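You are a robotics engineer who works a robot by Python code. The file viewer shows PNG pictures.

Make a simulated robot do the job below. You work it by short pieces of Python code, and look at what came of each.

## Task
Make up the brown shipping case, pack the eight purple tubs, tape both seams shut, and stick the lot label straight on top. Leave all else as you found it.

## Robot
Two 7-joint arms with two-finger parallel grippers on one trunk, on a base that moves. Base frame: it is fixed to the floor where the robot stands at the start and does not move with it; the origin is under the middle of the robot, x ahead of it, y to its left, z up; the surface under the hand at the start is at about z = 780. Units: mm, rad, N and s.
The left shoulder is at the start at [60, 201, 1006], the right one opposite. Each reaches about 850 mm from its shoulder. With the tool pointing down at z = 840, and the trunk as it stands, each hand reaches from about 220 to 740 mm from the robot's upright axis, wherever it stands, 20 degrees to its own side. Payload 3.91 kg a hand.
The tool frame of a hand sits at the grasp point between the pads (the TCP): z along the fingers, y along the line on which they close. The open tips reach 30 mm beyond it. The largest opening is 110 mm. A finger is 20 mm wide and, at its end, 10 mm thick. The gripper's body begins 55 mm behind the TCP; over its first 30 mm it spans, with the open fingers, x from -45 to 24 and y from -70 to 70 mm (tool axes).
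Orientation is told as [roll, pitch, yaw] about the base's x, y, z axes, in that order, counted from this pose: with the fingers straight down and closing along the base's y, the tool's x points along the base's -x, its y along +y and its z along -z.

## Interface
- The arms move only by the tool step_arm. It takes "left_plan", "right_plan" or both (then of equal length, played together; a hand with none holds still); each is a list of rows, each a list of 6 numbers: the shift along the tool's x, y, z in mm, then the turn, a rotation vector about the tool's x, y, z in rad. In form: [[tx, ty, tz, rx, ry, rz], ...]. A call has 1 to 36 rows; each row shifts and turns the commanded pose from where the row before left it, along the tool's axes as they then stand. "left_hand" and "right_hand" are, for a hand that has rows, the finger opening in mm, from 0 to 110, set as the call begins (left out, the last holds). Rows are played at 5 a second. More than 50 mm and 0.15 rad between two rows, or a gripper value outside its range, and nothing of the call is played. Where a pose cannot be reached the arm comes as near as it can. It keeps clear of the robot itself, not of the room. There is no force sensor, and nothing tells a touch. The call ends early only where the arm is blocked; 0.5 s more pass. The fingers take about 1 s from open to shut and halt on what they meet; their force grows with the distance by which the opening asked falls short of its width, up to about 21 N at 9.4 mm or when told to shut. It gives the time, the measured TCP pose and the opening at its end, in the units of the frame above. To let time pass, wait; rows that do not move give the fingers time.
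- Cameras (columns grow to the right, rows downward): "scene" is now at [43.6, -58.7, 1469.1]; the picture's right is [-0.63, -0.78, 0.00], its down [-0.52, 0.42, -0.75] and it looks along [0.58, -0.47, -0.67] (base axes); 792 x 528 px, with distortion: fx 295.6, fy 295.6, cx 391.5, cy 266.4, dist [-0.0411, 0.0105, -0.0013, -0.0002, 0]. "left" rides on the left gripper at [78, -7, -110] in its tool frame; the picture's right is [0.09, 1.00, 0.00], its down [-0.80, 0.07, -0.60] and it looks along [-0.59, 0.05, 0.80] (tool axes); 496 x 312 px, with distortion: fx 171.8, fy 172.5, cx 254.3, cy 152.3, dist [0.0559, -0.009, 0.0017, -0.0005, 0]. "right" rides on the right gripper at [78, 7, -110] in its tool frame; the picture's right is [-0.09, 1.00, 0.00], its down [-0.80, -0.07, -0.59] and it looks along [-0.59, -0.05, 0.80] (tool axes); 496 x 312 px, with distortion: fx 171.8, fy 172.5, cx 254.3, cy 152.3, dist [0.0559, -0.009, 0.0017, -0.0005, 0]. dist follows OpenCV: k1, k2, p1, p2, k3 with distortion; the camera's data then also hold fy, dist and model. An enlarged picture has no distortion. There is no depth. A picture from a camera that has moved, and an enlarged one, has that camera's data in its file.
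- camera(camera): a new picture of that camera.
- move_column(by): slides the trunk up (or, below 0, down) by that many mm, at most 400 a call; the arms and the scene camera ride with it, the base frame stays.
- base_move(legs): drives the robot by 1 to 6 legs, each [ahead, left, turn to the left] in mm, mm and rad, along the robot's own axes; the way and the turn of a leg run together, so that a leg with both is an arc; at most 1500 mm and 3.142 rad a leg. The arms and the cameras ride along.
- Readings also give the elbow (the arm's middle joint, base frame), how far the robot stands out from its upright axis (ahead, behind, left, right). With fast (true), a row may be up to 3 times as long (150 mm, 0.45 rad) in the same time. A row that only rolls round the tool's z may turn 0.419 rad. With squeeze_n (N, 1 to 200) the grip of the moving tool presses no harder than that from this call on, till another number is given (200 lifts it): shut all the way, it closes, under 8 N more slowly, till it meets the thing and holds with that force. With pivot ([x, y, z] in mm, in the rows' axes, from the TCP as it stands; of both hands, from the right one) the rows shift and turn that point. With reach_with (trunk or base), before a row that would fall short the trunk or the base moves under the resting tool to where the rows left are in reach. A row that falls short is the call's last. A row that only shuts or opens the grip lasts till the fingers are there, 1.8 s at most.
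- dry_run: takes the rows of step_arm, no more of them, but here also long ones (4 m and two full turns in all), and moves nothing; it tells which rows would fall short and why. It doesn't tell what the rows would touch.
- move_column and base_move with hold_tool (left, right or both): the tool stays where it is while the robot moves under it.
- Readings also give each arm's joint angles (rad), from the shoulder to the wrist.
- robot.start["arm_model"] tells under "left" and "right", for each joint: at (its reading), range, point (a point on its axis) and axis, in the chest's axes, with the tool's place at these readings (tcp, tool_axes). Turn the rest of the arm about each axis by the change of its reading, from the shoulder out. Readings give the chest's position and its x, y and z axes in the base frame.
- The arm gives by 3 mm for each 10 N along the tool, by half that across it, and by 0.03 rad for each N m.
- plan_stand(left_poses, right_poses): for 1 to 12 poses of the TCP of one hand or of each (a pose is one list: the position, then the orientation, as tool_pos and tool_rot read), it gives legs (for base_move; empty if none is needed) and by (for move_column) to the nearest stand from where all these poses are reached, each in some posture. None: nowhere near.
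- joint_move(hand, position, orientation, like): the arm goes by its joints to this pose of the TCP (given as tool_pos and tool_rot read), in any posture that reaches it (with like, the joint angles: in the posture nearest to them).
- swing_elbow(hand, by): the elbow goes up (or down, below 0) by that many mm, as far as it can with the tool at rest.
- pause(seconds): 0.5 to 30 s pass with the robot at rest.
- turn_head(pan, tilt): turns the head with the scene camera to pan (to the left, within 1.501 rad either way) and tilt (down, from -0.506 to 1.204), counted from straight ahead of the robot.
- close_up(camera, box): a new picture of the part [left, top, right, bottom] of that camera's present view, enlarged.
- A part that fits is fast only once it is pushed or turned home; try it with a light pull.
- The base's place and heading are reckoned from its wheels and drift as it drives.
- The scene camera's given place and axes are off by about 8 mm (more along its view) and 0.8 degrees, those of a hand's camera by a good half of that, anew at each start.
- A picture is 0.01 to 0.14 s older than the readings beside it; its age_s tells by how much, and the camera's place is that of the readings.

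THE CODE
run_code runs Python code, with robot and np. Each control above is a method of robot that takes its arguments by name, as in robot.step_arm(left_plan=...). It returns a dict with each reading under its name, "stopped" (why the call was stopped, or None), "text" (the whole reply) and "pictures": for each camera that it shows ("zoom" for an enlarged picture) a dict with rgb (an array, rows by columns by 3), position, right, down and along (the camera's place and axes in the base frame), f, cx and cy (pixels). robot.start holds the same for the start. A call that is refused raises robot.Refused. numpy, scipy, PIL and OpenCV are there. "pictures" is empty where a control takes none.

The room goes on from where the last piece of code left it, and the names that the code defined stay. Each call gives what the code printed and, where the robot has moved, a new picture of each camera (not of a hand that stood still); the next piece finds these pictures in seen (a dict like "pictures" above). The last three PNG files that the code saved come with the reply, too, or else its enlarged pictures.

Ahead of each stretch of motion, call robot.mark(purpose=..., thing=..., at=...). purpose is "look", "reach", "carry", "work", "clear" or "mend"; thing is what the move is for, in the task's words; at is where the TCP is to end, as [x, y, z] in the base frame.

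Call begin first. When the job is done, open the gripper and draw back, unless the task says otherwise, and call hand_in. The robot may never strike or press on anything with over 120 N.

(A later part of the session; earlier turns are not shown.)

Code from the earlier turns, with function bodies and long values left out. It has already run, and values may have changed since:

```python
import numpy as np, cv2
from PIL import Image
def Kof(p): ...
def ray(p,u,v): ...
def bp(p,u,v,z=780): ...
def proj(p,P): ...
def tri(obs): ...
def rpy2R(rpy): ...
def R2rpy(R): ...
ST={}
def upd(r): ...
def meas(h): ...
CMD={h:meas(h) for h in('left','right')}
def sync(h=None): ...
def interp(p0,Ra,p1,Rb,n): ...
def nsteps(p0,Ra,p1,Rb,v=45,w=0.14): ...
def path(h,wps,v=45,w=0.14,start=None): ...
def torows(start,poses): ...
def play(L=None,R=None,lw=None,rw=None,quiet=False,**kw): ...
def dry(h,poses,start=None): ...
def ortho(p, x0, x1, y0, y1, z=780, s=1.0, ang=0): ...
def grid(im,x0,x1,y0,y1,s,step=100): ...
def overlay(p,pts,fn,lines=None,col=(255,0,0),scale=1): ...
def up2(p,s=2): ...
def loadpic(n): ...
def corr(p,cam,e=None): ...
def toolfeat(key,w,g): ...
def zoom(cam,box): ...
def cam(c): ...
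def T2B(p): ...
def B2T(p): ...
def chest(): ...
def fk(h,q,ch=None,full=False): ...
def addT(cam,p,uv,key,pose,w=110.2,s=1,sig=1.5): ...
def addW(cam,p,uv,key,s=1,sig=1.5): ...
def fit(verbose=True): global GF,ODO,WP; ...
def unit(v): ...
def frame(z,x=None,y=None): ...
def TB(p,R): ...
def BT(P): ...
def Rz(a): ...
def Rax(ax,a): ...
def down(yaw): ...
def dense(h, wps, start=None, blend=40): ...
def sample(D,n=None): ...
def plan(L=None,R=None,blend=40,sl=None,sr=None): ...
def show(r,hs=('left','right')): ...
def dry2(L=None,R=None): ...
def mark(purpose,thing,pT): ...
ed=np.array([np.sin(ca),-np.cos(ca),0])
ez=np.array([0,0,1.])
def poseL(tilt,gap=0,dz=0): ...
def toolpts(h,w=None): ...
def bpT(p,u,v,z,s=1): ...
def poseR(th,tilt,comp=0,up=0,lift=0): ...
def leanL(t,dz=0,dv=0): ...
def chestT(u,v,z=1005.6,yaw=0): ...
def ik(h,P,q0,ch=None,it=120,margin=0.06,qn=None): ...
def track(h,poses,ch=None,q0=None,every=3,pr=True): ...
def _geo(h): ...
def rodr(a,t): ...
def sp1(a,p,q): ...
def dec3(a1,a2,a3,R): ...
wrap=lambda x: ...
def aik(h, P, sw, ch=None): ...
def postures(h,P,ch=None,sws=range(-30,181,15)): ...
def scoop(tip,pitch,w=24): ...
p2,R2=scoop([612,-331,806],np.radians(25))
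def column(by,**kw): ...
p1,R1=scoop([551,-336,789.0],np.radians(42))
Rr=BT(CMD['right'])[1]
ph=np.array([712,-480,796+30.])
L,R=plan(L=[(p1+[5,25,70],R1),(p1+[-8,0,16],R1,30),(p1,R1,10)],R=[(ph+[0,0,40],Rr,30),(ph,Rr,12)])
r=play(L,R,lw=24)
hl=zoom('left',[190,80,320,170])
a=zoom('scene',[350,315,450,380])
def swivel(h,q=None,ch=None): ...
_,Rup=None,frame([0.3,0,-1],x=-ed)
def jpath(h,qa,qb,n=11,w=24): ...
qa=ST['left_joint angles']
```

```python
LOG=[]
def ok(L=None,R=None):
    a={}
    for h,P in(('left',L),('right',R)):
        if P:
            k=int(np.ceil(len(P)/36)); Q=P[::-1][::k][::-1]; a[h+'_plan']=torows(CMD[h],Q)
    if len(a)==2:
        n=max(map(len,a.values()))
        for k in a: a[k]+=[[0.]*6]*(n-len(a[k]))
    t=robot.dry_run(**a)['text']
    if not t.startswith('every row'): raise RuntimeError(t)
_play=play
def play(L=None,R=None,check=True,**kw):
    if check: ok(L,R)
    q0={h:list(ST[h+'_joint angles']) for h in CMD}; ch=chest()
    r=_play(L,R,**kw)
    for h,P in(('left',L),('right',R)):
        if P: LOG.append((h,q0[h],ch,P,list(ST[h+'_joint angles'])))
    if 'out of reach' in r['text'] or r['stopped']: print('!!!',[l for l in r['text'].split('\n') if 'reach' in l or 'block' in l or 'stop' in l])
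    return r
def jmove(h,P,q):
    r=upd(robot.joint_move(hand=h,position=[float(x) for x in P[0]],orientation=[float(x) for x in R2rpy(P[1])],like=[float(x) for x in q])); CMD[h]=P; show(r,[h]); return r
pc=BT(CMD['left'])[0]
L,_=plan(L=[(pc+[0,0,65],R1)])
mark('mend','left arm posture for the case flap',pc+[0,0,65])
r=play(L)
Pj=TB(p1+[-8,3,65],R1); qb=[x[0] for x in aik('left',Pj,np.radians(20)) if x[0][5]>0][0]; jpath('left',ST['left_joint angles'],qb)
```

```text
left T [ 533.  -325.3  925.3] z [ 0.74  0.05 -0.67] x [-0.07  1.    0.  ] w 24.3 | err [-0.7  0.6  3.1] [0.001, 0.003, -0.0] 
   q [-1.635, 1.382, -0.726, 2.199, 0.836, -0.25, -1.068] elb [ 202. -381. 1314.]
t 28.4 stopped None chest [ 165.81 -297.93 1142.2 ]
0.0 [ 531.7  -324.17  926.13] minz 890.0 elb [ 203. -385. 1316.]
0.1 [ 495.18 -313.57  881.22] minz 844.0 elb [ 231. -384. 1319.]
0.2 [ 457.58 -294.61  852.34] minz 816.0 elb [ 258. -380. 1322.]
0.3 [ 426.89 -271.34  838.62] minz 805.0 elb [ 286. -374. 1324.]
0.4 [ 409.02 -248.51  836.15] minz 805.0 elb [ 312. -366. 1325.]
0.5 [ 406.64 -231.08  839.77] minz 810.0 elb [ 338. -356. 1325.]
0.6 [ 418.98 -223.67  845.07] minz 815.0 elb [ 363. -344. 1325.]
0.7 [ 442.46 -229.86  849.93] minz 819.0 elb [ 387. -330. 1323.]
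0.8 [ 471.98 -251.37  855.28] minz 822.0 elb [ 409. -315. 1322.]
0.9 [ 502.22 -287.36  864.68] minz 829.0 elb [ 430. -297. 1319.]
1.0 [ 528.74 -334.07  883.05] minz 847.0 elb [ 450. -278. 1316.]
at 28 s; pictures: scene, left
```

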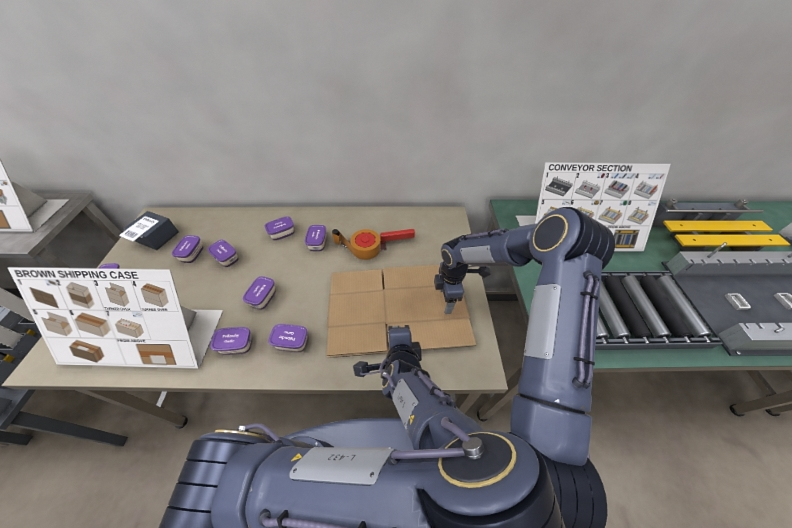

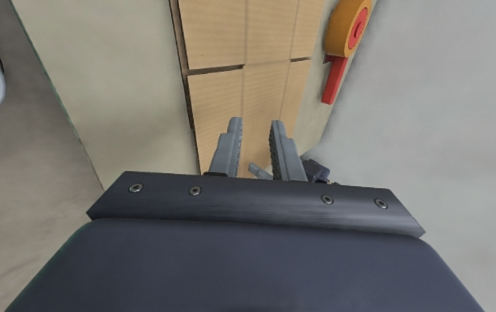

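```python
mark('reach','top flap of the brown shipping case',p1)
r=jmove('left',Pj,qb)
L,R=plan(L=[(p1+[-6,0,18],R1,25),(p1,R1,10)],R=[(ph,Rr,12)])
r=play(L,R)
hl=zoom('left',[190,80,320,170]); overlay(hl,toolpts('left'),'g1.png',scale=2)
a=zoom('scene',[350,315,450,380]); overlay(a,toolpts('left'),'g2.png')
```

```text
left T [ 529.7 -335.3  884.9] z [ 0.74  0.05 -0.67] x [-0.07  1.    0.  ] w 24.3 | err [ 0.9 -1.3  1.9] [0.001, -0.0, -0.002] 
   q [-0.798, 1.258, 0.101, 2.136, -2.059, 1.11, 1.346] elb [ 452. -275. 1318.]
t 32.7 stopped None chest [ 166.36 -297.67 1140.5 ]
Traceback (most recent call last):
  File "code39", line 5, in <module>
    r=play(L,R)
  File "code38", line 15, in play
    if check: ok(L,R)
              ~~^^^^^
  File "code38", line 12, in ok
    if not t.startswith('every row'): raise RuntimeError(t)
                                      ^^^^^^^^^^^^^^^^^^^^^
RuntimeError: left hand would fall short: row 1, 2, 3, 4 (row 1: the arm would meet the robot's body; short by 4.0 mm and 0.0 rad; the last pose is in reach with the trunk moved by -50.0 mm; with reach_with the robot looks for a place from which the rows are in reach)
at 33 s; pictures: scene, left
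```

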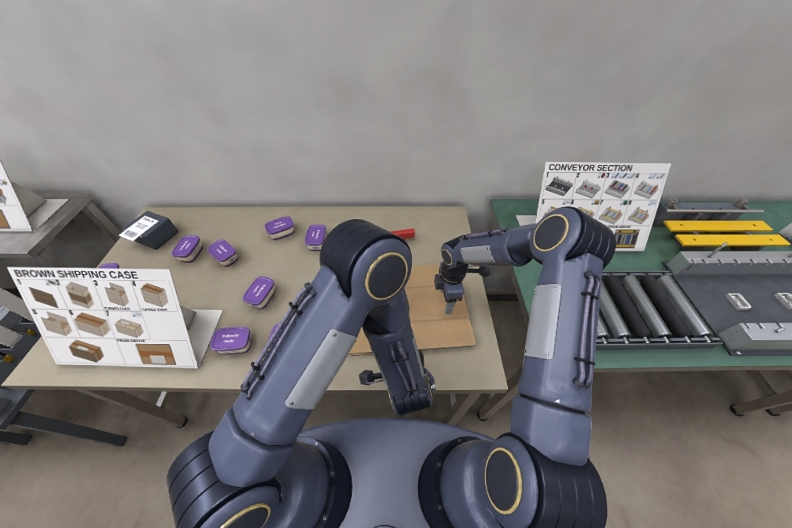

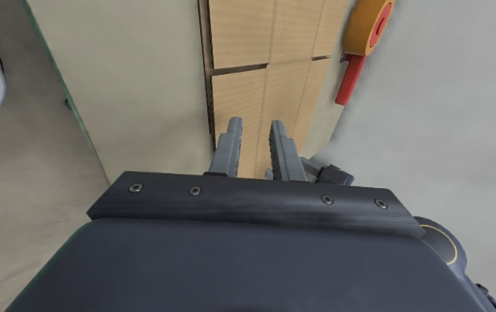

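```python
r=upd(robot.base_move(legs=[[-55,0,0]],hold_tool='both')); show(r)
L,R=plan(L=[(p1+[-8,0,18],R1,25),(p1+[-4,0,2],R1,10)],R=[(ph+[0,0,3],Rr,12)])
r=play(L,R)
hl=zoom('left',[190,80,320,170]); overlay(hl,toolpts('left'),'g1.png',scale=2)
```

```text
left T [ 528.7 -333.8  883.4] z [ 0.74  0.05 -0.67] x [-0.07  1.    0.  ] w 24.3 | err [-0.1  0.2  0.4] [0.001, 0.003, -0.001] 
   q [-0.714, 1.232, 0.038, 2.028, -2.112, 1.005, 1.229] elb [ 407. -255. 1319.]
right T [ 712.3 -478.   842.2] z [ 0. -0. -1.] x [ 0.07 -1.    0.  ] w 70.1 | err [ 0.3  2.  -1.1] [-0.001, -0.002, 0.0] 
   q [0.12, 1.208, 0.187, 1.134, -0.691, 0.908, -1.236] elb [ 484. -574. 1242.]
t 34.6 stopped None chest [ 111.84 -296.99 1140.4 ]
left T [ 532.7 -337.2  820. ] z [ 0.74  0.05 -0.67] x [-0.07  1.    0.  ] w 24.3 | err [-0.1 -0.1  0. ] [0.002, 0.001, -0.002] 
   q [-0.679, 1.426, 0.014, 1.915, -2.206, 1.038, 1.314] elb [ 430. -276. 1254.]
right T [ 713.5 -480.   829.3] z [ 0. -0. -1.] x [ 0.07 -1.    0.  ] w 70.1 | err [ 1.5 -0.   0.3] [-0.001, -0.003, 0.0] 
   q [0.124, 1.237, 0.18, 1.119, -0.696, 0.89, -1.236] elb [ 482. -574. 1231.]
t 35.9 stopped None chest [ 111.84 -296.99 1140.4 ]
at 36 s; pictures: scene, right, left, g1.png
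```

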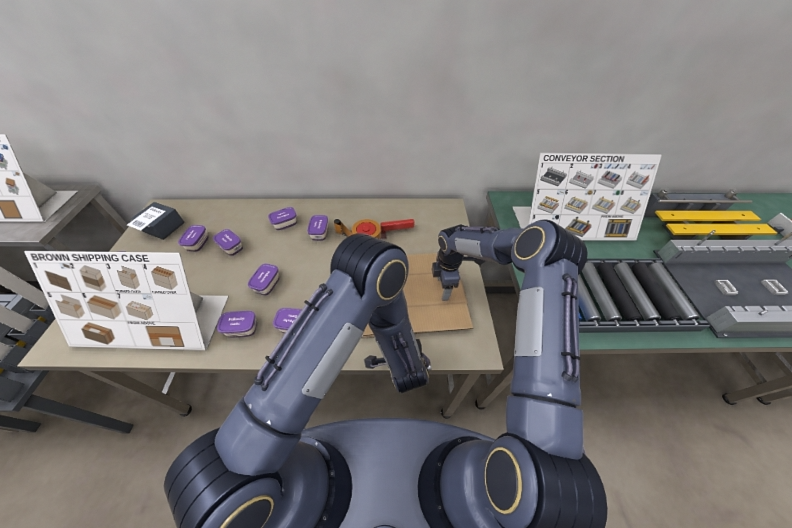

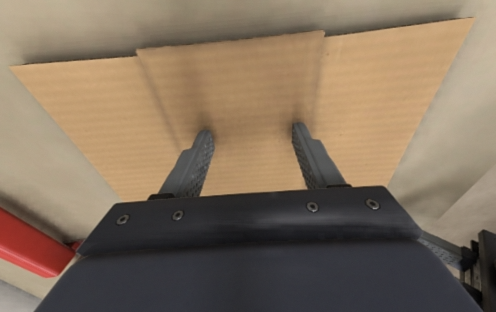

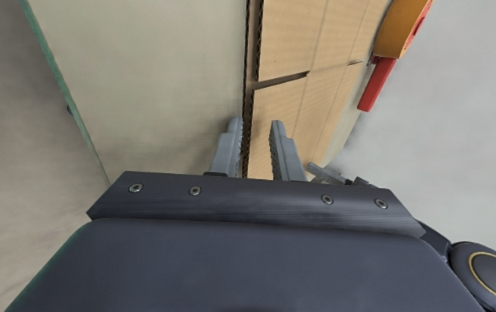

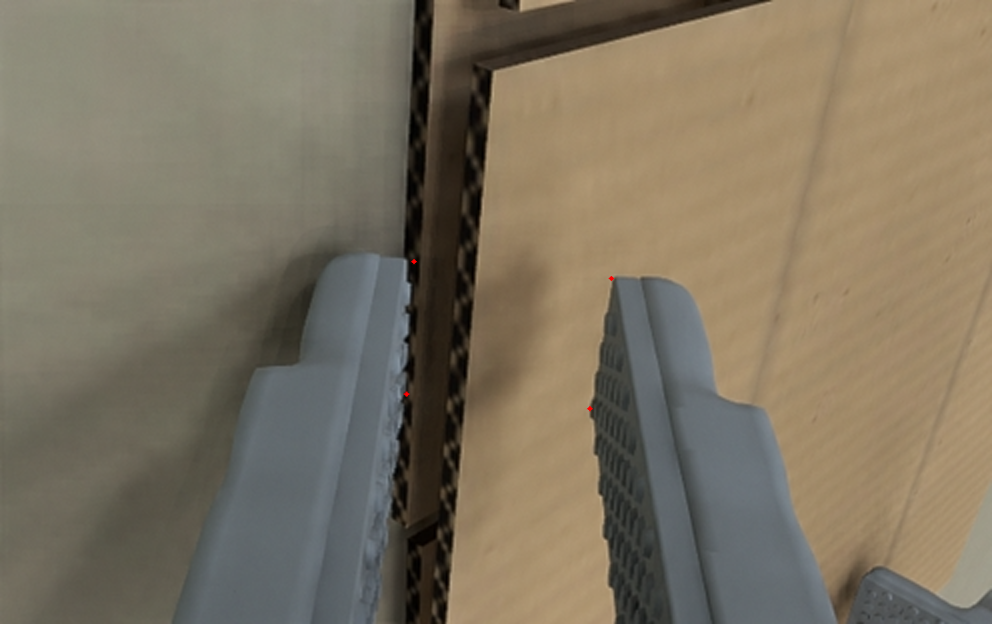

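```python
L=[TB(*scoop([u,-336+(u-551)*0.073,z],np.radians(42))) for u,z in((551,788),(555,786.6),(559,786.3),(562,786.3),(564,786.3))]
mark('reach','top flap of the brown shipping case',BT(L[-1])[0])
r=play(L)
hl=zoom('left',[205,95,295,155]); overlay(hl,toolpts('left'),'g1.png',scale=2)
```

```text
left T [ 546.7 -336.   816.4] z [ 0.74  0.05 -0.67] x [-0.07  1.    0.  ] w 24.4 | err [-3.1  0.1  1.1] [0.002, 0.006, -0.004] 
   q [-0.653, 1.428, -0.002, 1.876, -2.222, 1.0, 1.286] elb [ 436. -270. 1258.]
t 37.2 stopped None chest [ 112.   -297.98 1140.3 ]
at 37 s; pictures: scene, left, g1.png
```

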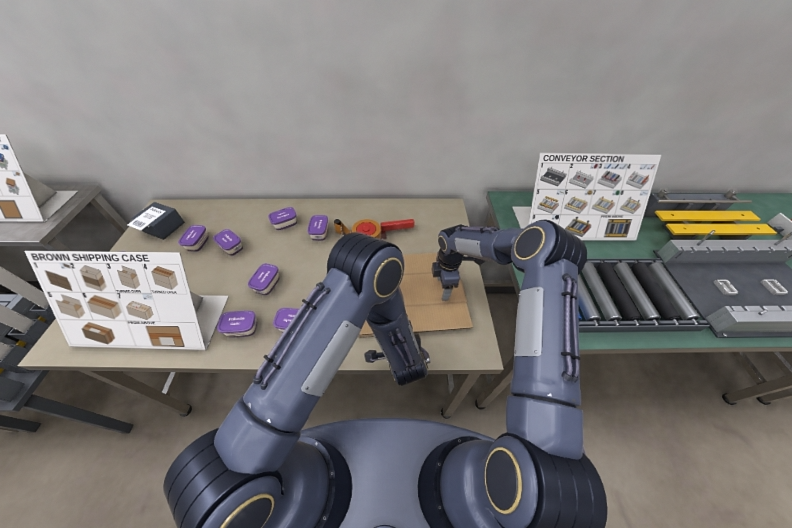

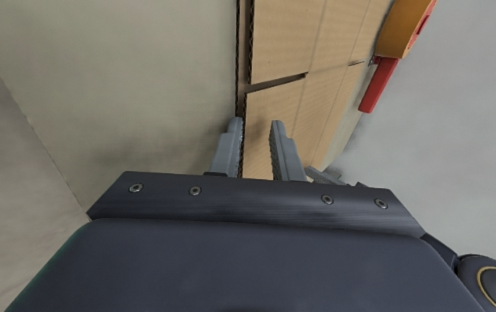

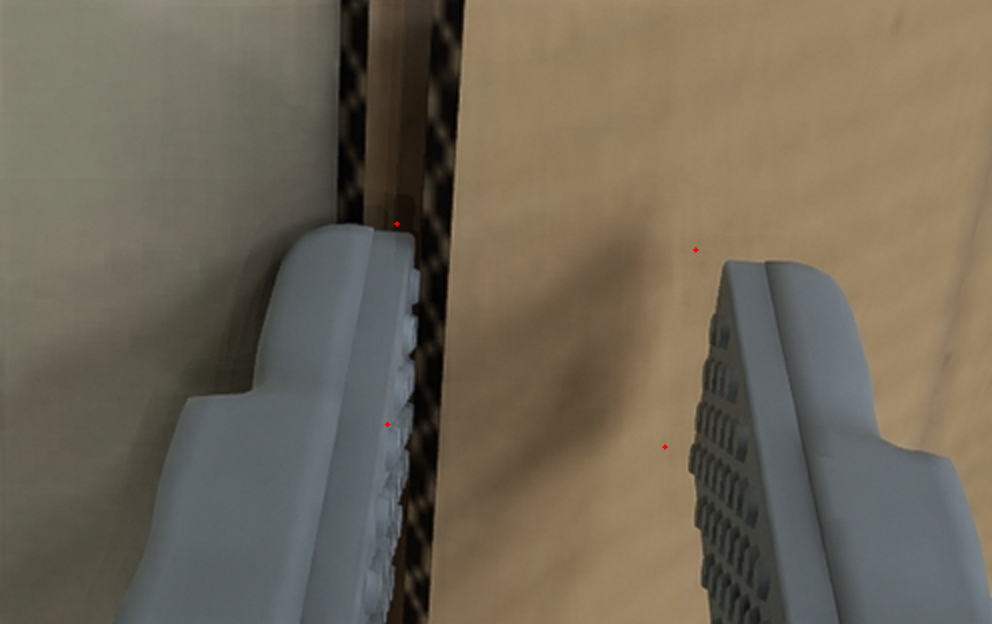

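```python
_,R=plan(R=[(np.array([712,-480,814.]),Rr,6)])
def sc(phi,d,pitch,w=24):
    phi,pitch=np.radians(phi),np.radians(pitch)
    u=647.5-87*np.cos(phi)+d*np.cos(pitch); z=788+87*np.sin(phi)-d*np.sin(pitch)
    return scoop([u,-336+(u-551)*0.073,z],pitch,w)
seq=[(1,4.5,42),(2.5,5,42),(5,6,42),(8,8,41),(12,12,39)]
print([sc(*s)[0] for s in seq],BT(CMD['left'])[0])
L=[CMD['left']]*len(R)+[TB(*sc(*s)) for s in seq]
mark('work','top flap of the brown shipping case',BT(L[-1])[0])
r=play(L,R)
hl=zoom('left',[170,50,370,180]); Image.fromarray(up2(hl)).save('g1.png')
```

```text
[array([ 549.63, -336.1 ,  815.5 ]), array([ 550.07, -336.07,  817.44]), array([ 551.06, -336.  ,  820.56]), array([ 552.66, -335.88,  823.6 ]), array([ 556.01, -335.64,  826.74])] [ 549.77 -336.09  815.29]
left T [ 554.4 -335.6  826.5] z [ 0.77  0.06 -0.63] x [-0.07  1.    0.  ] w 25.4 | err [-1.7  0.1 -0.2] [0.001, 0.007, -0.003] 
   q [-0.665, 1.424, -0.014, 1.881, -2.238, 1.042, 1.307] elb [ 433. -272. 1258.]
right T [ 714.9 -480.7  820.7] z [ 0.  0. -1.] x [ 0.07 -1.   -0.  ] w 70.2 | err [ 2.9 -0.7  6.7] [0.002, -0.001, -0.008] 
   q [0.131, 1.264, 0.18, 1.093, -0.695, 0.887, -1.241] elb [ 487. -573. 1220.]
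t 39.2 stopped None chest [ 111.76 -297.84 1140.  ]
at 39 s; pictures: scene, right, left, g1.png
```

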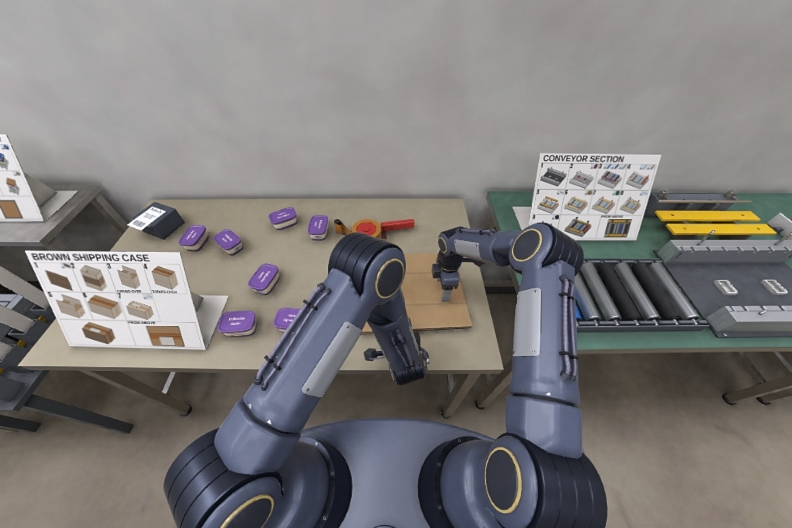

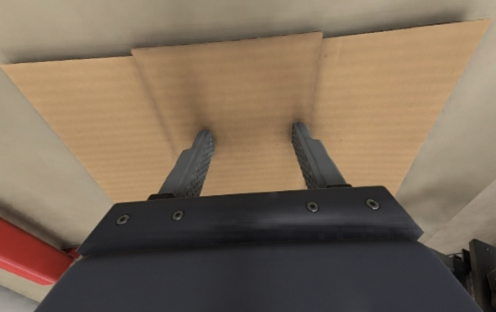

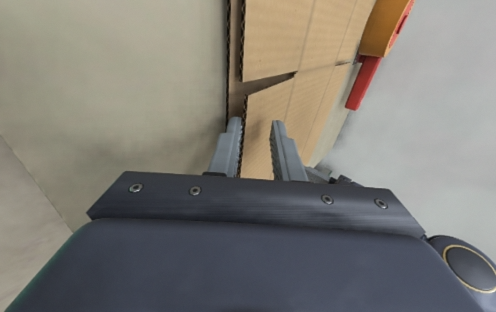

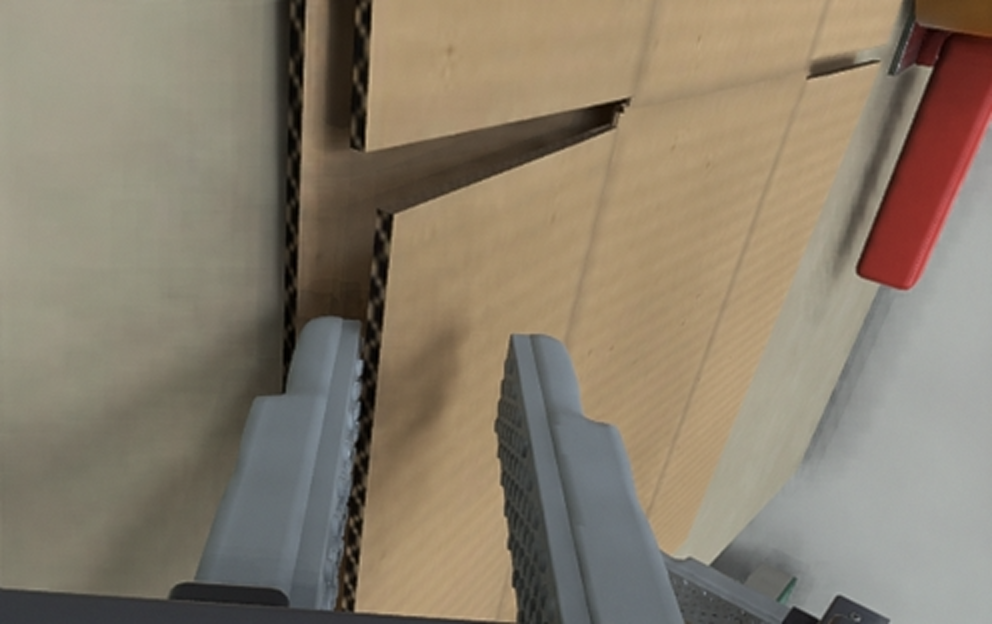

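```python
seq=[(16,15,37),(21,19,34),(26,24,31),(26,34,28),(25,44,26),(24,54,24),(23.5,60,23.5)]
L=[TB(*sc(*s)) for s in seq]
r=play(L)
hl=zoom('left',[170,50,370,180]); Image.fromarray(up2(hl)).save('g1.png')
```

```text
left T [ 599.5 -332.3  819.9] z [ 0.91  0.07 -0.4 ] x [-0.07  1.    0.  ] w 25.3 | err [-0.6  0.1 -1.8] [0.001, 0.004, 0.002] 
   q [-0.682, 1.58, -0.106, 1.737, -2.323, 1.243, 1.41] elb [ 430. -293. 1210.]
t 41.1 stopped None chest [ 111.61 -297.67 1140.6 ]
at 41 s; pictures: scene, left, g1.png
```

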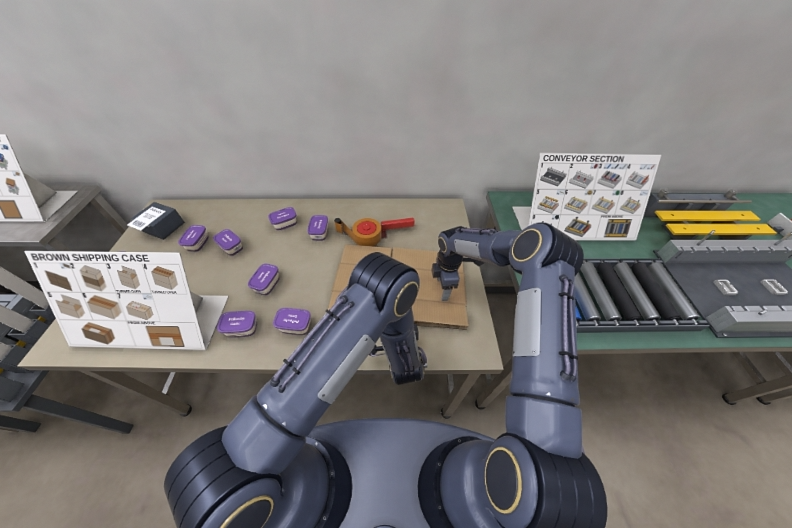

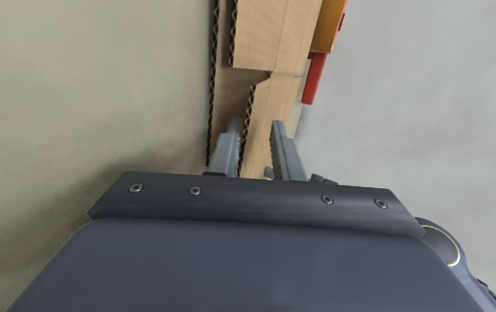

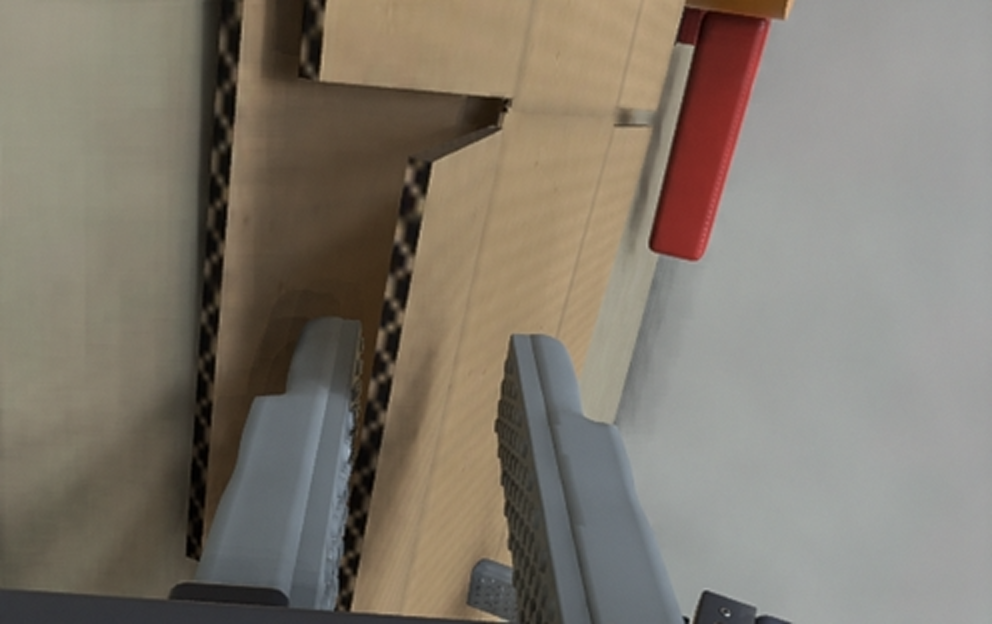

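```python
a=zoom('scene',[320,205,490,340]); Image.fromarray(a['rgb']).save('g1.png')
b=zoom('scene',[325,205,425,271]); overlay(b,np.array([WP[k] for k in('roller','hub','plate','blade_t','blade_b')]),'g2.png')
hr=cam('right'); Image.fromarray(up2(hr)).save('g3.png')
```

```text
at 41 s; pictures: g1.png, g2.png, g3.png
```

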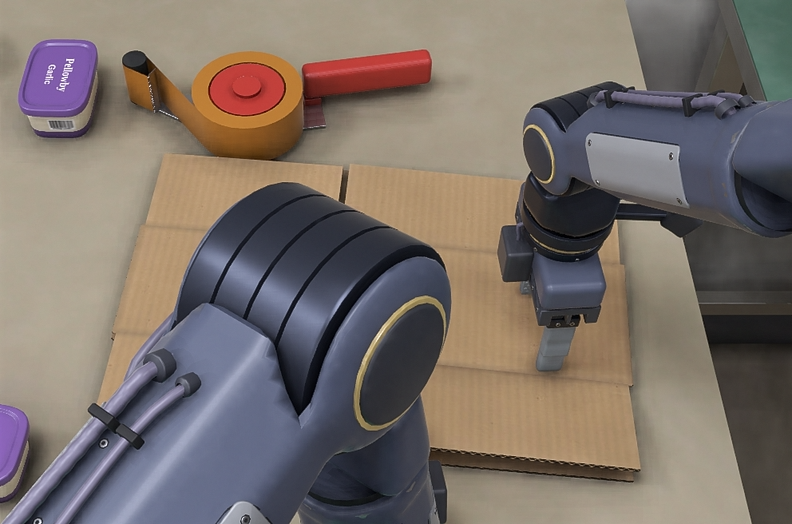

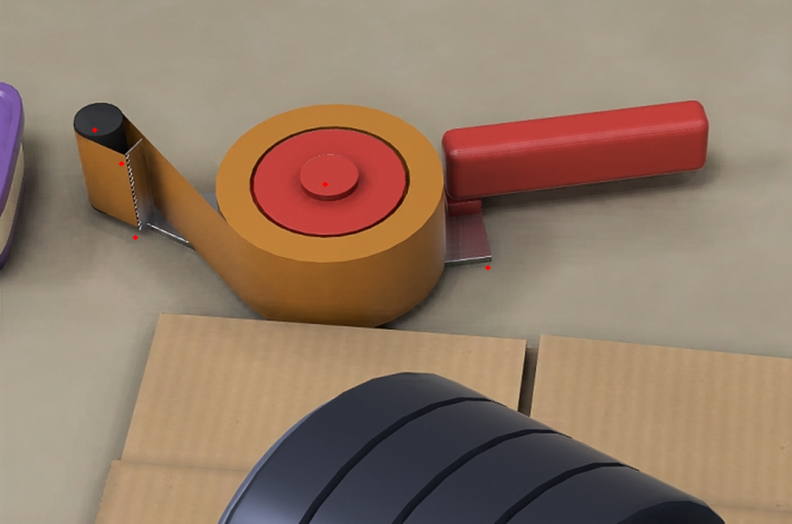

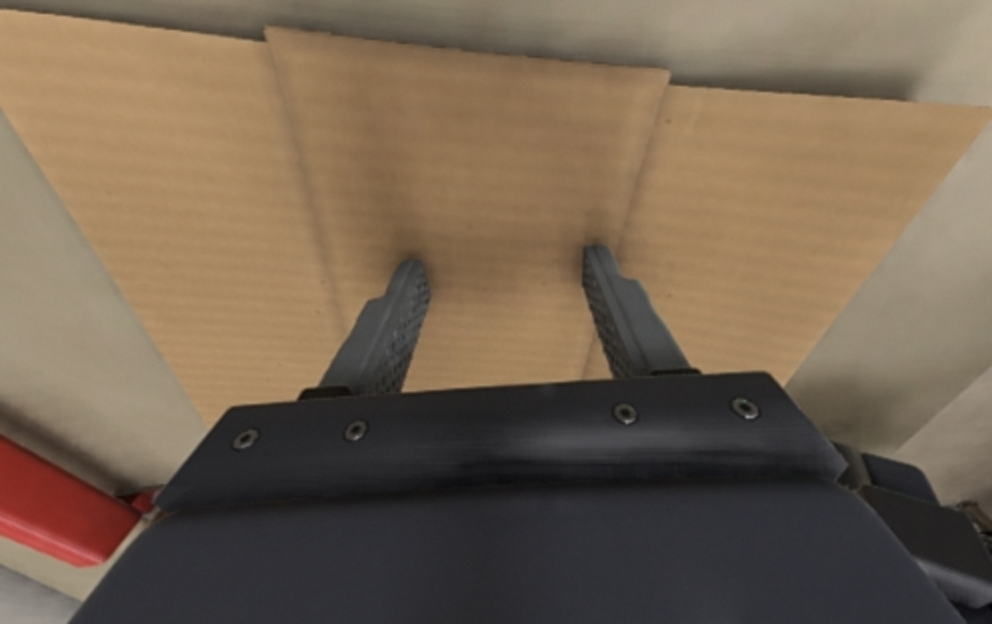

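```python
for n,uv,z in[('fl',(164,154),787),('fs_s',(342,166),792),('cr far L',(141,225),787),('cr near R',(632,385),789),('cr far R',(625,264),789),('nr bottom',(633,479),786)]: print(n,bpT(a,*uv,z))
X,e=tri([(a,639,469),(hr,(987+.5)/2-.5,(106+.5)/2-.5)]); print('flap right corner',B2T(X),e)
X,e=tri([(a,632,385),(hr,(669+.5)/2-.5,(70+.5)/2-.5)]); print('crease right',B2T(X),e)
for z in(805,810,815,820,825): print(z,bpT(hl,432,160,z,2),bpT(hl,364,560,z,2))
print(bpT(hl,500,127,792,2),bpT(hl,322,82,792,2))
print(B2T(toolpts('left')))
```

```text
fl [ 924.47 -136.72  787.  ]
fs_s [ 903.59 -310.45  792.  ]
cr far L [ 834.42 -123.94  787.  ]
cr near R [ 659.18 -550.24  789.  ]
cr far R [ 786.09 -564.8   789.  ]
nr bottom [ 575.03 -537.79  786.  ]
flap right corner [ 575.47 -540.1   801.54] [np.float64(0.6792123632997449), np.float64(0.6792123632994838)]
crease right [ 661.74 -552.08  784.6 ] [np.float64(0.5322620499991039), np.float64(0.5322620499989658)]
805 [ 621.38 -292.74  805.  ] [ 611.12 -365.07  805.  ]
810 [ 608.77 -290.05  810.  ] [ 599.52 -355.26  810.  ]
815 [ 596.17 -287.36  815.  ] [ 587.93 -345.45  815.  ]
820 [ 583.57 -284.67  820.  ] [ 576.34 -335.64  820.  ]
825 [ 570.96 -281.98  825.  ] [ 564.74 -325.83  825.  ]
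[ 694.27 -297.89  792.  ] [ 608.58 -282.91  792.  ]
[[ 632.03 -339.4   819.69]
 [ 630.61 -320.46  819.71]
 [ 621.89 -340.14  796.53]
 [ 620.47 -321.19  796.55]]
at 41 s; pictures: none, as the robot has not moved
```

```python
ca2=-0.12; ea2=np.array([np.cos(ca2),np.sin(ca2),0]); ed2=np.array([np.sin(ca2),-np.cos(ca2),0])
Hh=np.array([686.,-339,790.])
def fl(phi,r):
    phi=np.radians(phi); z=ea2*np.cos(phi)-ez*np.sin(phi)
    return Hh-(r+30)*z,frame(z,x=-ed2)
print(fl(23.5,66)[0])
L,_=plan(L=[(*fl(23.5,66),15)]); L+=[L[-1]]*2
L+=[TB(*fl(p,66)) for p in(28,34,41,48,55)]
mark('work','top flap of the brown shipping case',BT(L[-1])[0])
r=play(L,lw=0)
hl=zoom('left',[170,50,370,180]); Image.fromarray(up2(hl)).save('g1.png')
r=play([TB(*fl(p,64)) for p in(55,53,50,47,45)],lw=50)
hl=zoom('left',[170,50,370,180]); Image.fromarray(up2(hl)).save('g2.png')
```

```text
[ 598.6  -328.46  828.28]
left T [ 631.4 -333.2  865.9] z [ 0.57 -0.07 -0.82] x [0.12 0.99 0.01] w 2.9 | err [ 0.  -0.8 -2.7] [0.007, 0.0, -0.004] 
   q [-0.768, 1.234, -0.377, 1.726, -2.135, 0.25, 1.004] elb [ 396. -268. 1320.]
t 44.0 stopped None chest [ 110.69 -296.58 1139.3 ]
left T [ 620.8 -330.4  856. ] z [ 0.7  -0.08 -0.71] x [0.12 0.99 0.  ] w 49.6 | err [ 0.7  0.6 -0.5] [-0.0, -0.002, 0.003] 
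   q [-0.641, 1.265, -0.188, 1.822, -2.426, 0.641, 1.213] elb [ 427. -242. 1304.]
t 45.5 stopped None chest [ 110.7  -296.26 1139.5 ]
at 45 s; pictures: scene, left, g1.png, g2.png
```

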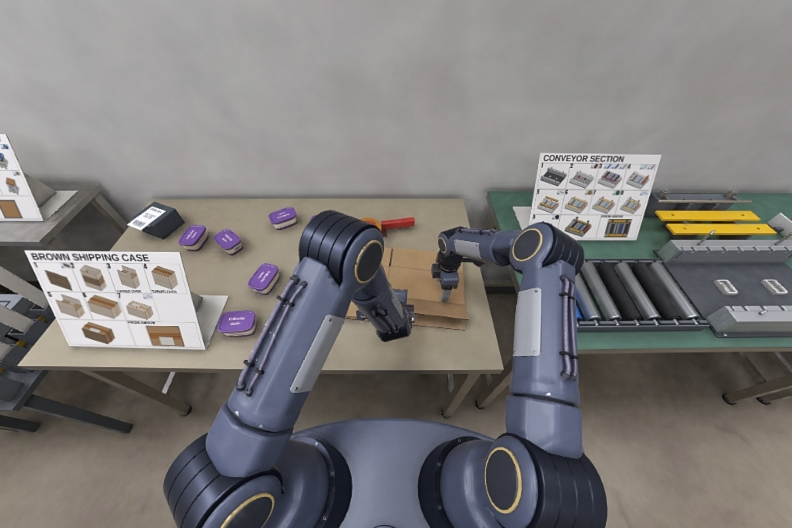

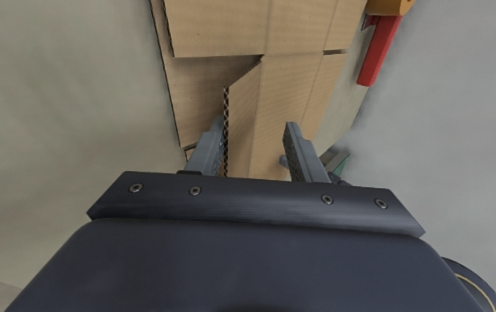

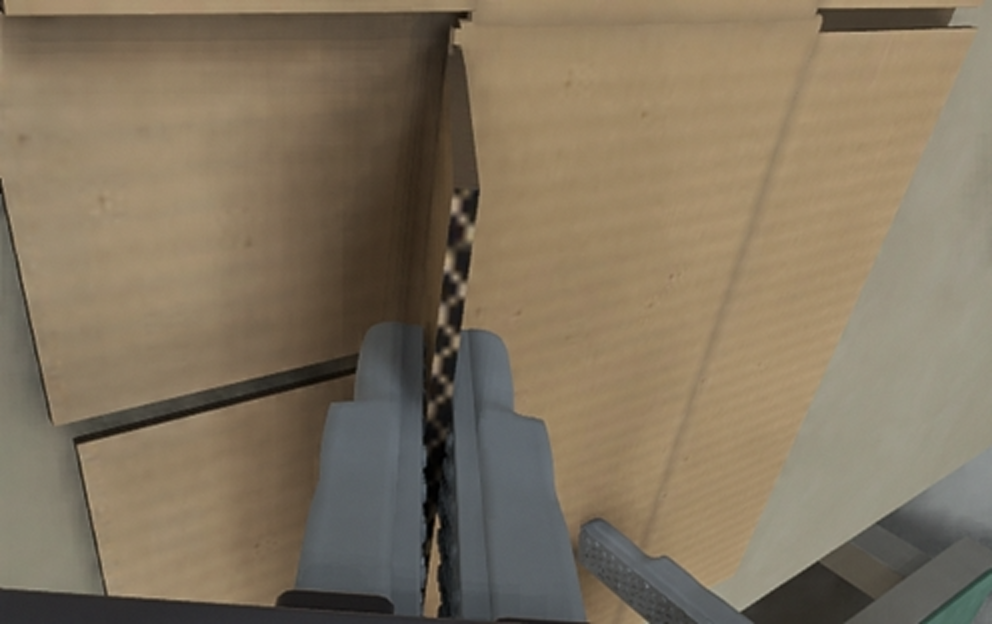

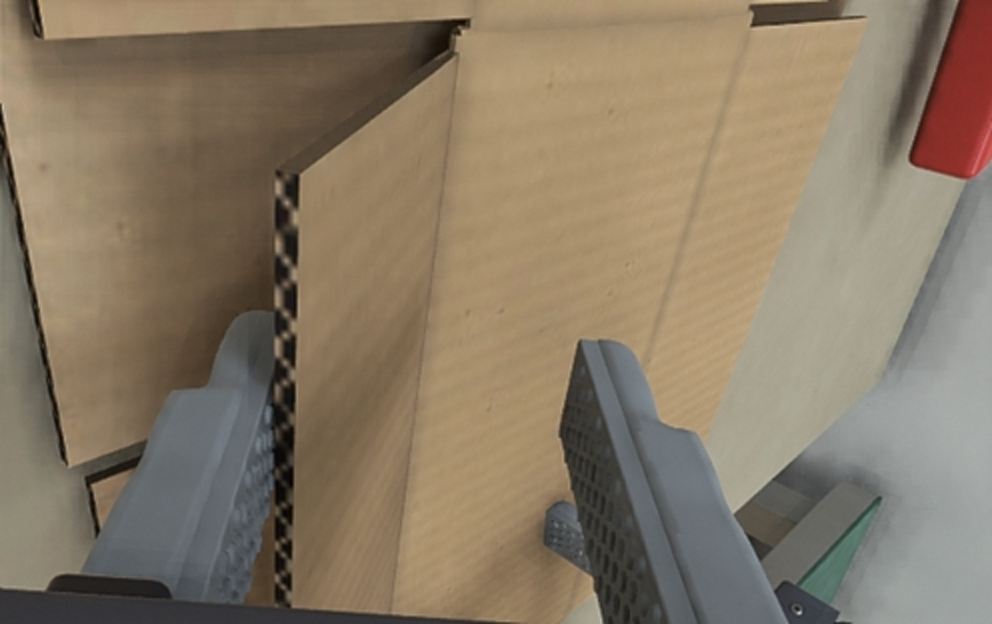

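```python
L=[TB(*fl(p,r_)) for p,r_ in((39,64),(33,64),(29,62),(27,54),(26,46),(26,38))]
mark('reach','top flap of the brown shipping case',BT(L[-1])[0])
r=play(L,lw=21)
hl=zoom('left',[170,50,370,180]); Image.fromarray(up2(hl)).save('g1.png')
```

```text
left T [ 626.2 -331.4  820.4] z [ 0.89 -0.11 -0.44] x [0.12 0.99 0.  ] w 20.5 | err [0.9 0.3 0.6] [0.002, 0.002, -0.0] 
   q [-0.606, 1.525, -0.178, 1.759, -2.611, 1.124, 1.431] elb [ 446. -274. 1223.]
t 47.7 stopped None chest [ 110.63 -296.38 1139.5 ]
at 48 s; pictures: scene, left, g1.png
```

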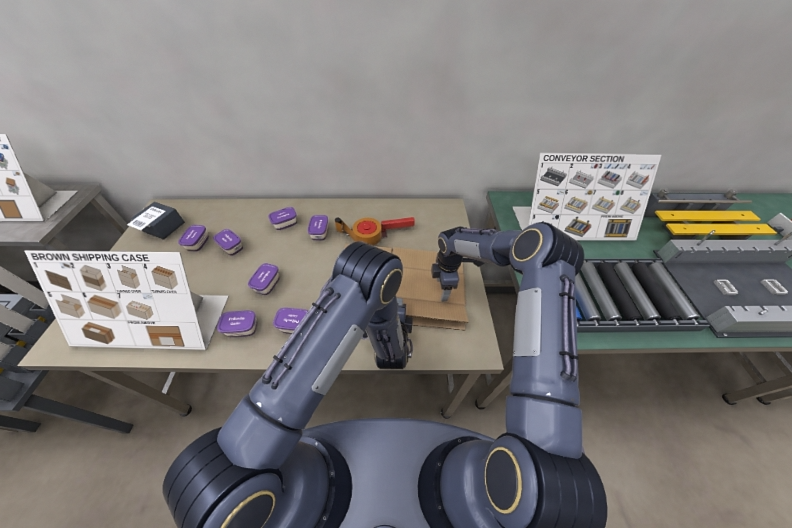

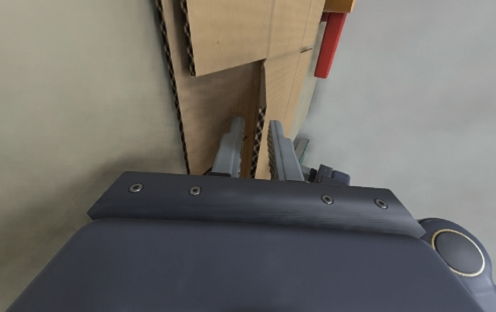

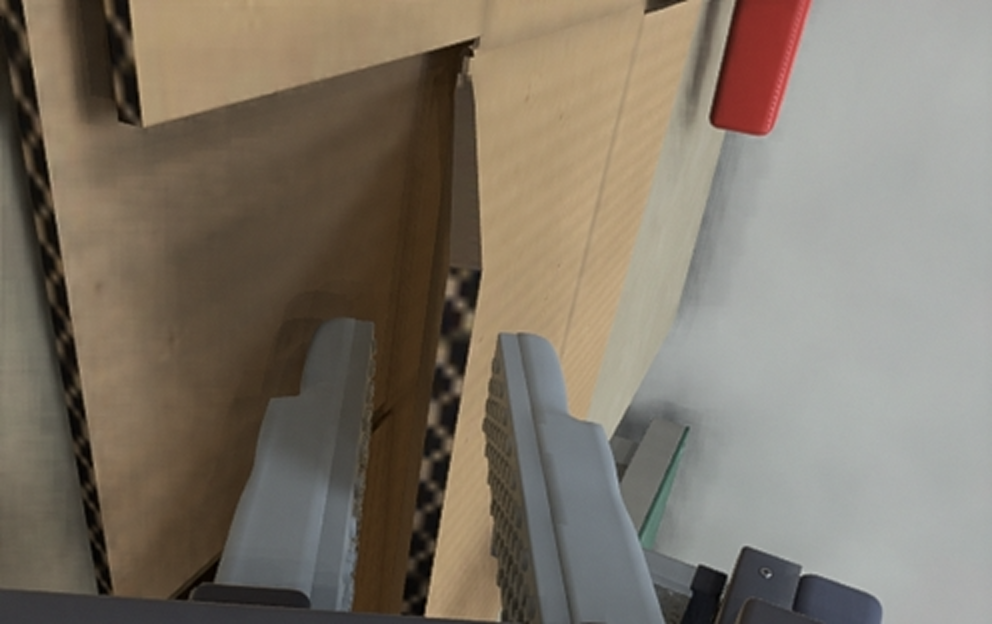

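```python
def gunpose(roller,m,psi,tau=np.radians(35),g=190,off=43,sgn=1):
    # m: level direction of travel; psi: lean of handle towards m; returns TCP pose
    m=unit(m); hd=np.sin(psi)*m+np.cos(psi)*ez; a=-hd; b=-np.cos(psi)*m+np.sin(psi)*ez; n=np.cross(a,b)
    z=-n*np.cos(tau)+a*np.sin(tau)
    return np.array(roller)+g*hd+off*b,frame(z,y=sgn*b)
def tapekeys(C,gam,ztop,**k):
    m=-np.array([np.cos(gam),np.sin(gam),0]); C=np.r_[C,ztop]; d=np.radians
    return [gunpose(C-m*165-ez*55,m,d(-5),**k),gunpose(C-m*143-ez*55,m,d(-5),**k),gunpose(C-m*135+ez*12,m,d(10),**k),gunpose(C+ez*12,m,d(25),**k),gunpose(C+m*135+ez*12,m,d(45),**k),gunpose(C+m*143-ez*55,m,d(62),**k),gunpose(C+m*175-ez*55,m,d(35),**k)]
def best(h,P,ch,sws=range(0,121,15),sg=1):
    b=(-1,None,None)
    for s in sws:
        for q,mg,e,w in aik(h,P,np.radians(s),ch):
            if q[5]*sg>0 and q[1]>-0.6:
                mg=min(mg,abs(q[5])*0.7,q[3]*0.6)
                if mg>b[0]: b=(mg,s,q,w)
    return b
ch0=lambda z:(np.array([0,0,z]),np.eye(3))
res=[]
for ztop in(995,):
  for sgn in(1,-1):
    for gam in(0,20,40,60):
      for D in(380,430,480):
        for vc in(-150,-50,50):
          for cz in(1000,1140):
            ms=[]
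            for P in tapekeys([D,vc],np.radians(gam),ztop,sgn=sgn):
                b=best('right',P,ch0(cz),sws=range(0,121,30)); ms.append(b[0])
                if b[0]<0: break
            res.append((round(min(ms),2),sgn,gam,D,vc,cz))
res.sort(reverse=True); print(res[:25])
```

```text
[(np.float64(0.27), 1, 20, 380, -150, 1140), (np.float64(0.15), -1, 20, 380, -150, 1140), (np.float64(0.13), 1, 40, 380, -150, 1140), (np.float64(0.13), -1, 40, 380, -150, 1140), (np.float64(0.12), 1, 40, 380, -50, 1140), (np.float64(0.12), -1, 40, 380, -50, 1140), (np.float64(0.02), 1, 0, 380, 50, 1000), (np.float64(0.02), -1, 0, 380, 50, 1000), (-1, 1, 60, 480, 50, 1140), (-1, 1, 60, 480, 50, 1000), (-1, 1, 60, 480, -50, 1140), (-1, 1, 60, 480, -50, 1000), (-1, 1, 60, 480, -150, 1140), (-1, 1, 60, 480, -150, 1000), (-1, 1, 60, 430, 50, 1140), (-1, 1, 60, 430, 50, 1000), (-1, 1, 60, 430, -50, 1140), (-1, 1, 60, 430, -50, 1000), (-1, 1, 60, 430, -150, 1140), (-1, 1, 60, 430, -150, 1000), (-1, 1, 60, 380, 50, 1140), (-1, 1, 60, 380, 50, 1000), (-1, 1, 60, 380, -50, 1140), (-1, 1, 60, 380, -50, 1000), (-1, 1, 60, 380, -150, 1140)]
at 48 s; pictures: none, as the robot has not moved
```

```python
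import time
def score(h,keys,cz,sg=1):
    ms=[]
    for P in keys:
        b=best(h,P,ch0(cz),sws=range(0,121,30),sg=sg)
        if b[0]<0: return -1
        w=b[3]
        if w[0]<250 and abs(w[1])<330 and w[2]<cz+450: return -1
        ms.append(b[0])
    return min(ms)
t=time.time(); res=[]
for h in('right','left'):
  for gam in range(-30,181,30):
    bb=[]
    for D in(330,400,470,540):
      for vc in(-300,-150,0,150):
        for sgn in(1,-1):
            K=tapekeys([D,vc],np.radians(gam if gam<=30 else -gam+30),995,sgn=sgn); K=[K[i] for i in(0,5,3,6)]
            s=score(h,K,1140)
            if s>0: bb.append((round(float(s),2),D,vc,sgn))
    print(h,gam if gam<=30 else -gam+30,sorted(bb,reverse=True)[:6])
print(time.time()-t)
```

```text
right -30 []
right 0 [(0.09, 400, -300, 1), (0.09, 400, -300, -1)]
right 30 [(0.35, 330, -150, 1), (0.3, 330, -150, -1), (0.1, 400, -150, 1), (0.1, 400, -150, -1), (0.05, 330, -300, 1), (0.05, 330, -300, -1)]
right -30 []
right -60 [(0.41, 470, 150, 1), (0.41, 470, 150, -1), (0.34, 540, 150, 1), (0.34, 540, 150, -1)]
right -90 [(0.6, 540, -150, -1), (0.55, 540, -150, 1), (0.54, 470, -150, 1), (0.54, 470, -150, -1), (0.53, 540, -300, -1), (0.5, 540, -300, 1)]
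right -120 [(0.33, 540, -300, 1), (0.33, 540, -300, -1), (0.31, 470, -300, 1), (0.31, 470, -300, -1), (0.31, 400, -300, 1), (0.31, 400, -300, -1)]
right -150 []
left -30 []
left 0 []
left 30 []
left -30 []
left -60 [(0.26, 540, 150, 1), (0.26, 540, 150, -1), (0.1, 470, 150, 1), (0.1, 470, 150, -1)]
left -90 [(0.63, 540, 150, 1), (0.63, 540, 150, -1), (0.54, 540, 0, 1), (0.54, 540, 0, -1), (0.45, 470, 150, 1), (0.45, 470, 150, -1)]
left -120 [(0.57, 540, 0, 1), (0.57, 540, 0, -1), (0.55, 540, -150, 1), (0.55, 540, -150, -1), (0.26, 400, -300, 1), (0.26, 400, -300, -1)]
left -150 []
14.864157915115356
at 48 s; pictures: none, as the robot has not moved
```

```python
def Kframe(head,pitch):
    head,pitch=np.radians(head),np.radians(pitch)
    e1=np.array([np.sin(head),-np.cos(head),0]); f=np.array([np.cos(head),np.sin(head),0]); e2=f*np.cos(pitch)-ez*np.sin(pitch)
    return np.stack([e1,e2,np.cross(e1,e2)],1)
K0=Kframe(np.degrees(ca2),0); pg,Rg=fl(26.5,38); GL=(K0.T@(pg-Hh),K0.T@Rg)
def leftK(o,K): return np.array(o)+K@GL[0],K@GL[1]
def KofL(P):
    p,R=BT(P); K=R@GL[1].T; return p-K@GL[0],K
wl=[(*leftK(Hh+[-12,0,30],Kframe(-6,5)),25),(*leftK([650,-325,930],Kframe(5,22)),40),leftK([610,-280,1035],Kframe(30,55)),(*leftK([555,-205,1035],Kframe(55,90)),35)]
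wr=[([712,-490,900],Rr),([690,-620,1050],down(np.radians(50))),([640,-480,1215],down(np.radians(-25)))]
L,R=plan(L=wl,R=wr,blend=60)
o=track('left',L,every=2); o2=track('right',R,every=4)
for P in L[::2]:
    o_,K=KofL(P); print(np.round(o_+np.array([[-221,213,0],[220,213,0],[-221,-87,0],[220,-87,0]])@K.T).tolist())
ok(L,R); print(len(L))
```

```text
0 [-0.63  1.43 -0.16  1.82 -2.56  1.04  1.38] elb [ 440. -262. 1252.] wr [ 442. -313.  944.] 
2 [-0.71  1.15 -0.15  1.9  -2.24  0.76  1.15] elb [ 404. -236. 1337.] wr [ 453. -328. 1043.] 
4 [-0.8   0.92 -0.2   1.85 -1.5   0.57  0.51] elb [ 357. -204. 1399.] wr [ 476. -338. 1144.] 
6 [-0.64  0.77 -0.02  1.72 -0.97  0.76  0.03] elb [ 359. -144. 1415.] wr [ 513. -330. 1218.] 
8 [-0.51  0.71  0.1   1.56 -0.67  1.03 -0.18] elb [ 362. -108. 1417.] wr [ 555. -311. 1279.] 
10 [-0.4   0.68  0.14  1.48 -0.47  1.18 -0.25] elb [ 364.  -81. 1415.] wr [ 585. -272. 1305.] 
12 [-0.27  0.64  0.17  1.48 -0.32  1.21 -0.29] elb [ 363.  -51. 1413.] wr [ 602. -219. 1303.] 
14 [-0.13  0.61  0.18  1.49 -0.17  1.25 -0.34] elb [ 361.  -23. 1409.] wr [ 616. -163. 1294.] 
16 [-0.    0.59  0.19  1.5  -0.03  1.31 -0.38] elb [ 359.    2. 1402.] wr [ 625. -105. 1279.] 
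0 [ 0.13  1.18  0.2   1.13 -0.68  0.94 -1.26] elb [ 479. -579. 1247.] wr [ 712. -485. 1063.] 
4 [ 0.18  0.88  0.17  1.2  -0.54  1.11 -1.03] elb [ 425. -614. 1327.] wr [ 700. -562. 1188.] 
8 [ 0.14  0.7   0.09  1.17 -0.43  1.27 -0.61] elb [ 384. -614. 1373.] wr [ 682. -598. 1281.] 
12 [-0.06  0.59  0.01  1.2  -0.36  1.39  0.03] elb [ 357. -582. 1407.] wr [ 661. -539. 1351.] 
16 [-0.27  0.54 -0.07  1.14 -0.31  1.54  0.67] elb [ 336. -552. 1428.] wr [ 640. -480. 1420.] 
[[914.0, -143.0, 798.0], [866.0, -581.0, 798.0], [616.0, -110.0, 814.0], [568.0, -548.0, 814.0]]
[[875.0, -115.0, 821.0], [868.0, -556.0, 824.0], [583.0, -110.0, 887.0], [575.0, -551.0, 891.0]]
[[816.0, -79.0, 844.0], [867.0, -517.0, 847.0], [544.0, -109.0, 967.0], [595.0, -548.0, 970.0]]
[[737.0, -47.0, 840.0], [860.0, -470.0, 854.0], [505.0, -108.0, 1019.0], [627.0, -532.0, 1033.0]]
[[648.0, -29.0, 849.0], [839.0, -427.0, 857.0], [470.0, -111.0, 1076.0], [661.0, -508.0, 1084.0]]
[[568.0, -28.0, 843.0], [812.0, -394.0, 851.0], [441.0, -106.0, 1104.0], [686.0, -473.0, 1111.0]]
[[499.0, -37.0, 824.0], [787.0, -371.0, 839.0], [416.0, -96.0, 1106.0], [704.0, -430.0, 1121.0]]
[[433.0, -54.0, 817.0], [761.0, -349.0, 829.0], [393.0, -87.0, 1112.0], [721.0, -382.0, 1124.0]]
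[[374.0, -78.0, 822.0], [735.0, -331.0, 822.0], [374.0, -78.0, 1122.0], [735.0, -331.0, 1122.0]]
17
at 48 s; pictures: scene
```

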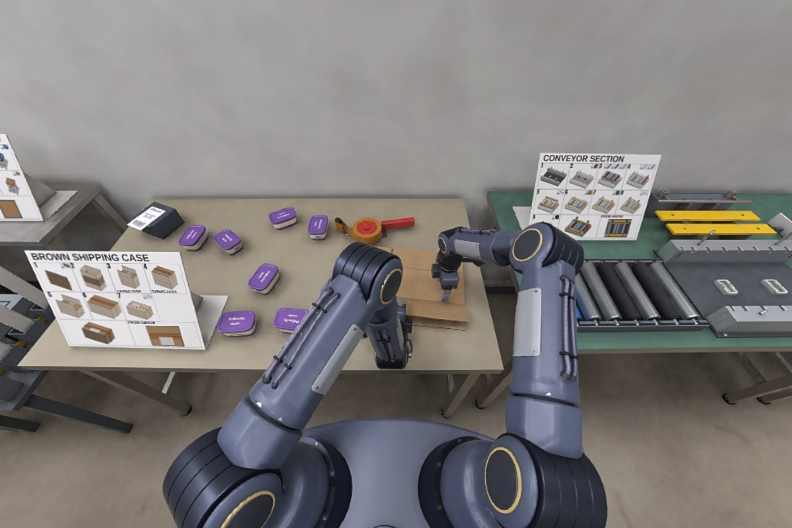

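```python
wl=[(*leftK(Hh+[-16,0,30],Kframe(-6,4)),25),(*leftK([645,-345,940],Kframe(3,20)),40),leftK([605,-325,1060],Kframe(28,55)),(*leftK([555,-215,1035],Kframe(55,90)),35)]
L,_=plan(L=wl,blend=60); L=[TB(pg,Rg)]*6+L
wr=[([712,-490,900],Rr,30),([690,-620,1060],down(np.radians(50)),40),([640,-520,1215],down(np.radians(-25)),25)]
_,R=plan(R=wr,blend=60); print(len(L),len(R))
for P in L[6::2]:
    o_,K=KofL(P); print(np.round(o_+np.array([[-221,213,0],[220,213,0]])@K.T).tolist())
mark('carry','brown shipping case',BT(L[-1])[0])
r=play(L,R,lw=0,rw=36)
```

```text
24 26
[[912.0, -143.0, 800.0], [863.0, -581.0, 800.0]]
[[879.0, -129.0, 828.0], [861.0, -570.0, 831.0]]
[[834.0, -111.0, 861.0], [858.0, -551.0, 861.0]]
[[762.0, -86.0, 859.0], [854.0, -517.0, 873.0]]
[[680.0, -72.0, 867.0], [838.0, -484.0, 879.0]]
[[594.0, -66.0, 872.0], [811.0, -450.0, 875.0]]
[[527.0, -65.0, 847.0], [791.0, -418.0, 861.0]]
[[462.0, -69.0, 828.0], [769.0, -385.0, 843.0]]
[[402.0, -80.0, 821.0], [746.0, -355.0, 828.0]]
left T [ 572.9 -190.3 1095.5] z [-0.25 -0.37 -0.9 ] x [-0.82  0.58 -0.  ] w 3.0 | err [ 0.5 -0.1 -0.4] [-0.0, -0.003, -0.002] 
   q [0.016, 0.6, 0.239, 1.508, -0.051, 1.292, -0.349] elb [ 359.    3. 1400.]
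right T [ 638.9 -517.5 1214.3] z [-0.   -0.01 -1.  ] x [-0.91  0.42 -0.  ] w 36.2 | err [-1.1  2.5 -0.7] [-0.008, 0.0, -0.001] 
   q [-0.23, 0.503, -0.103, 1.161, -0.304, 1.531, 0.597] elb [ 326. -564. 1432.]
t 54.2 stopped None chest [ 111.6  -296.12 1140.1 ]
at 54 s; pictures: scene, right, left
```

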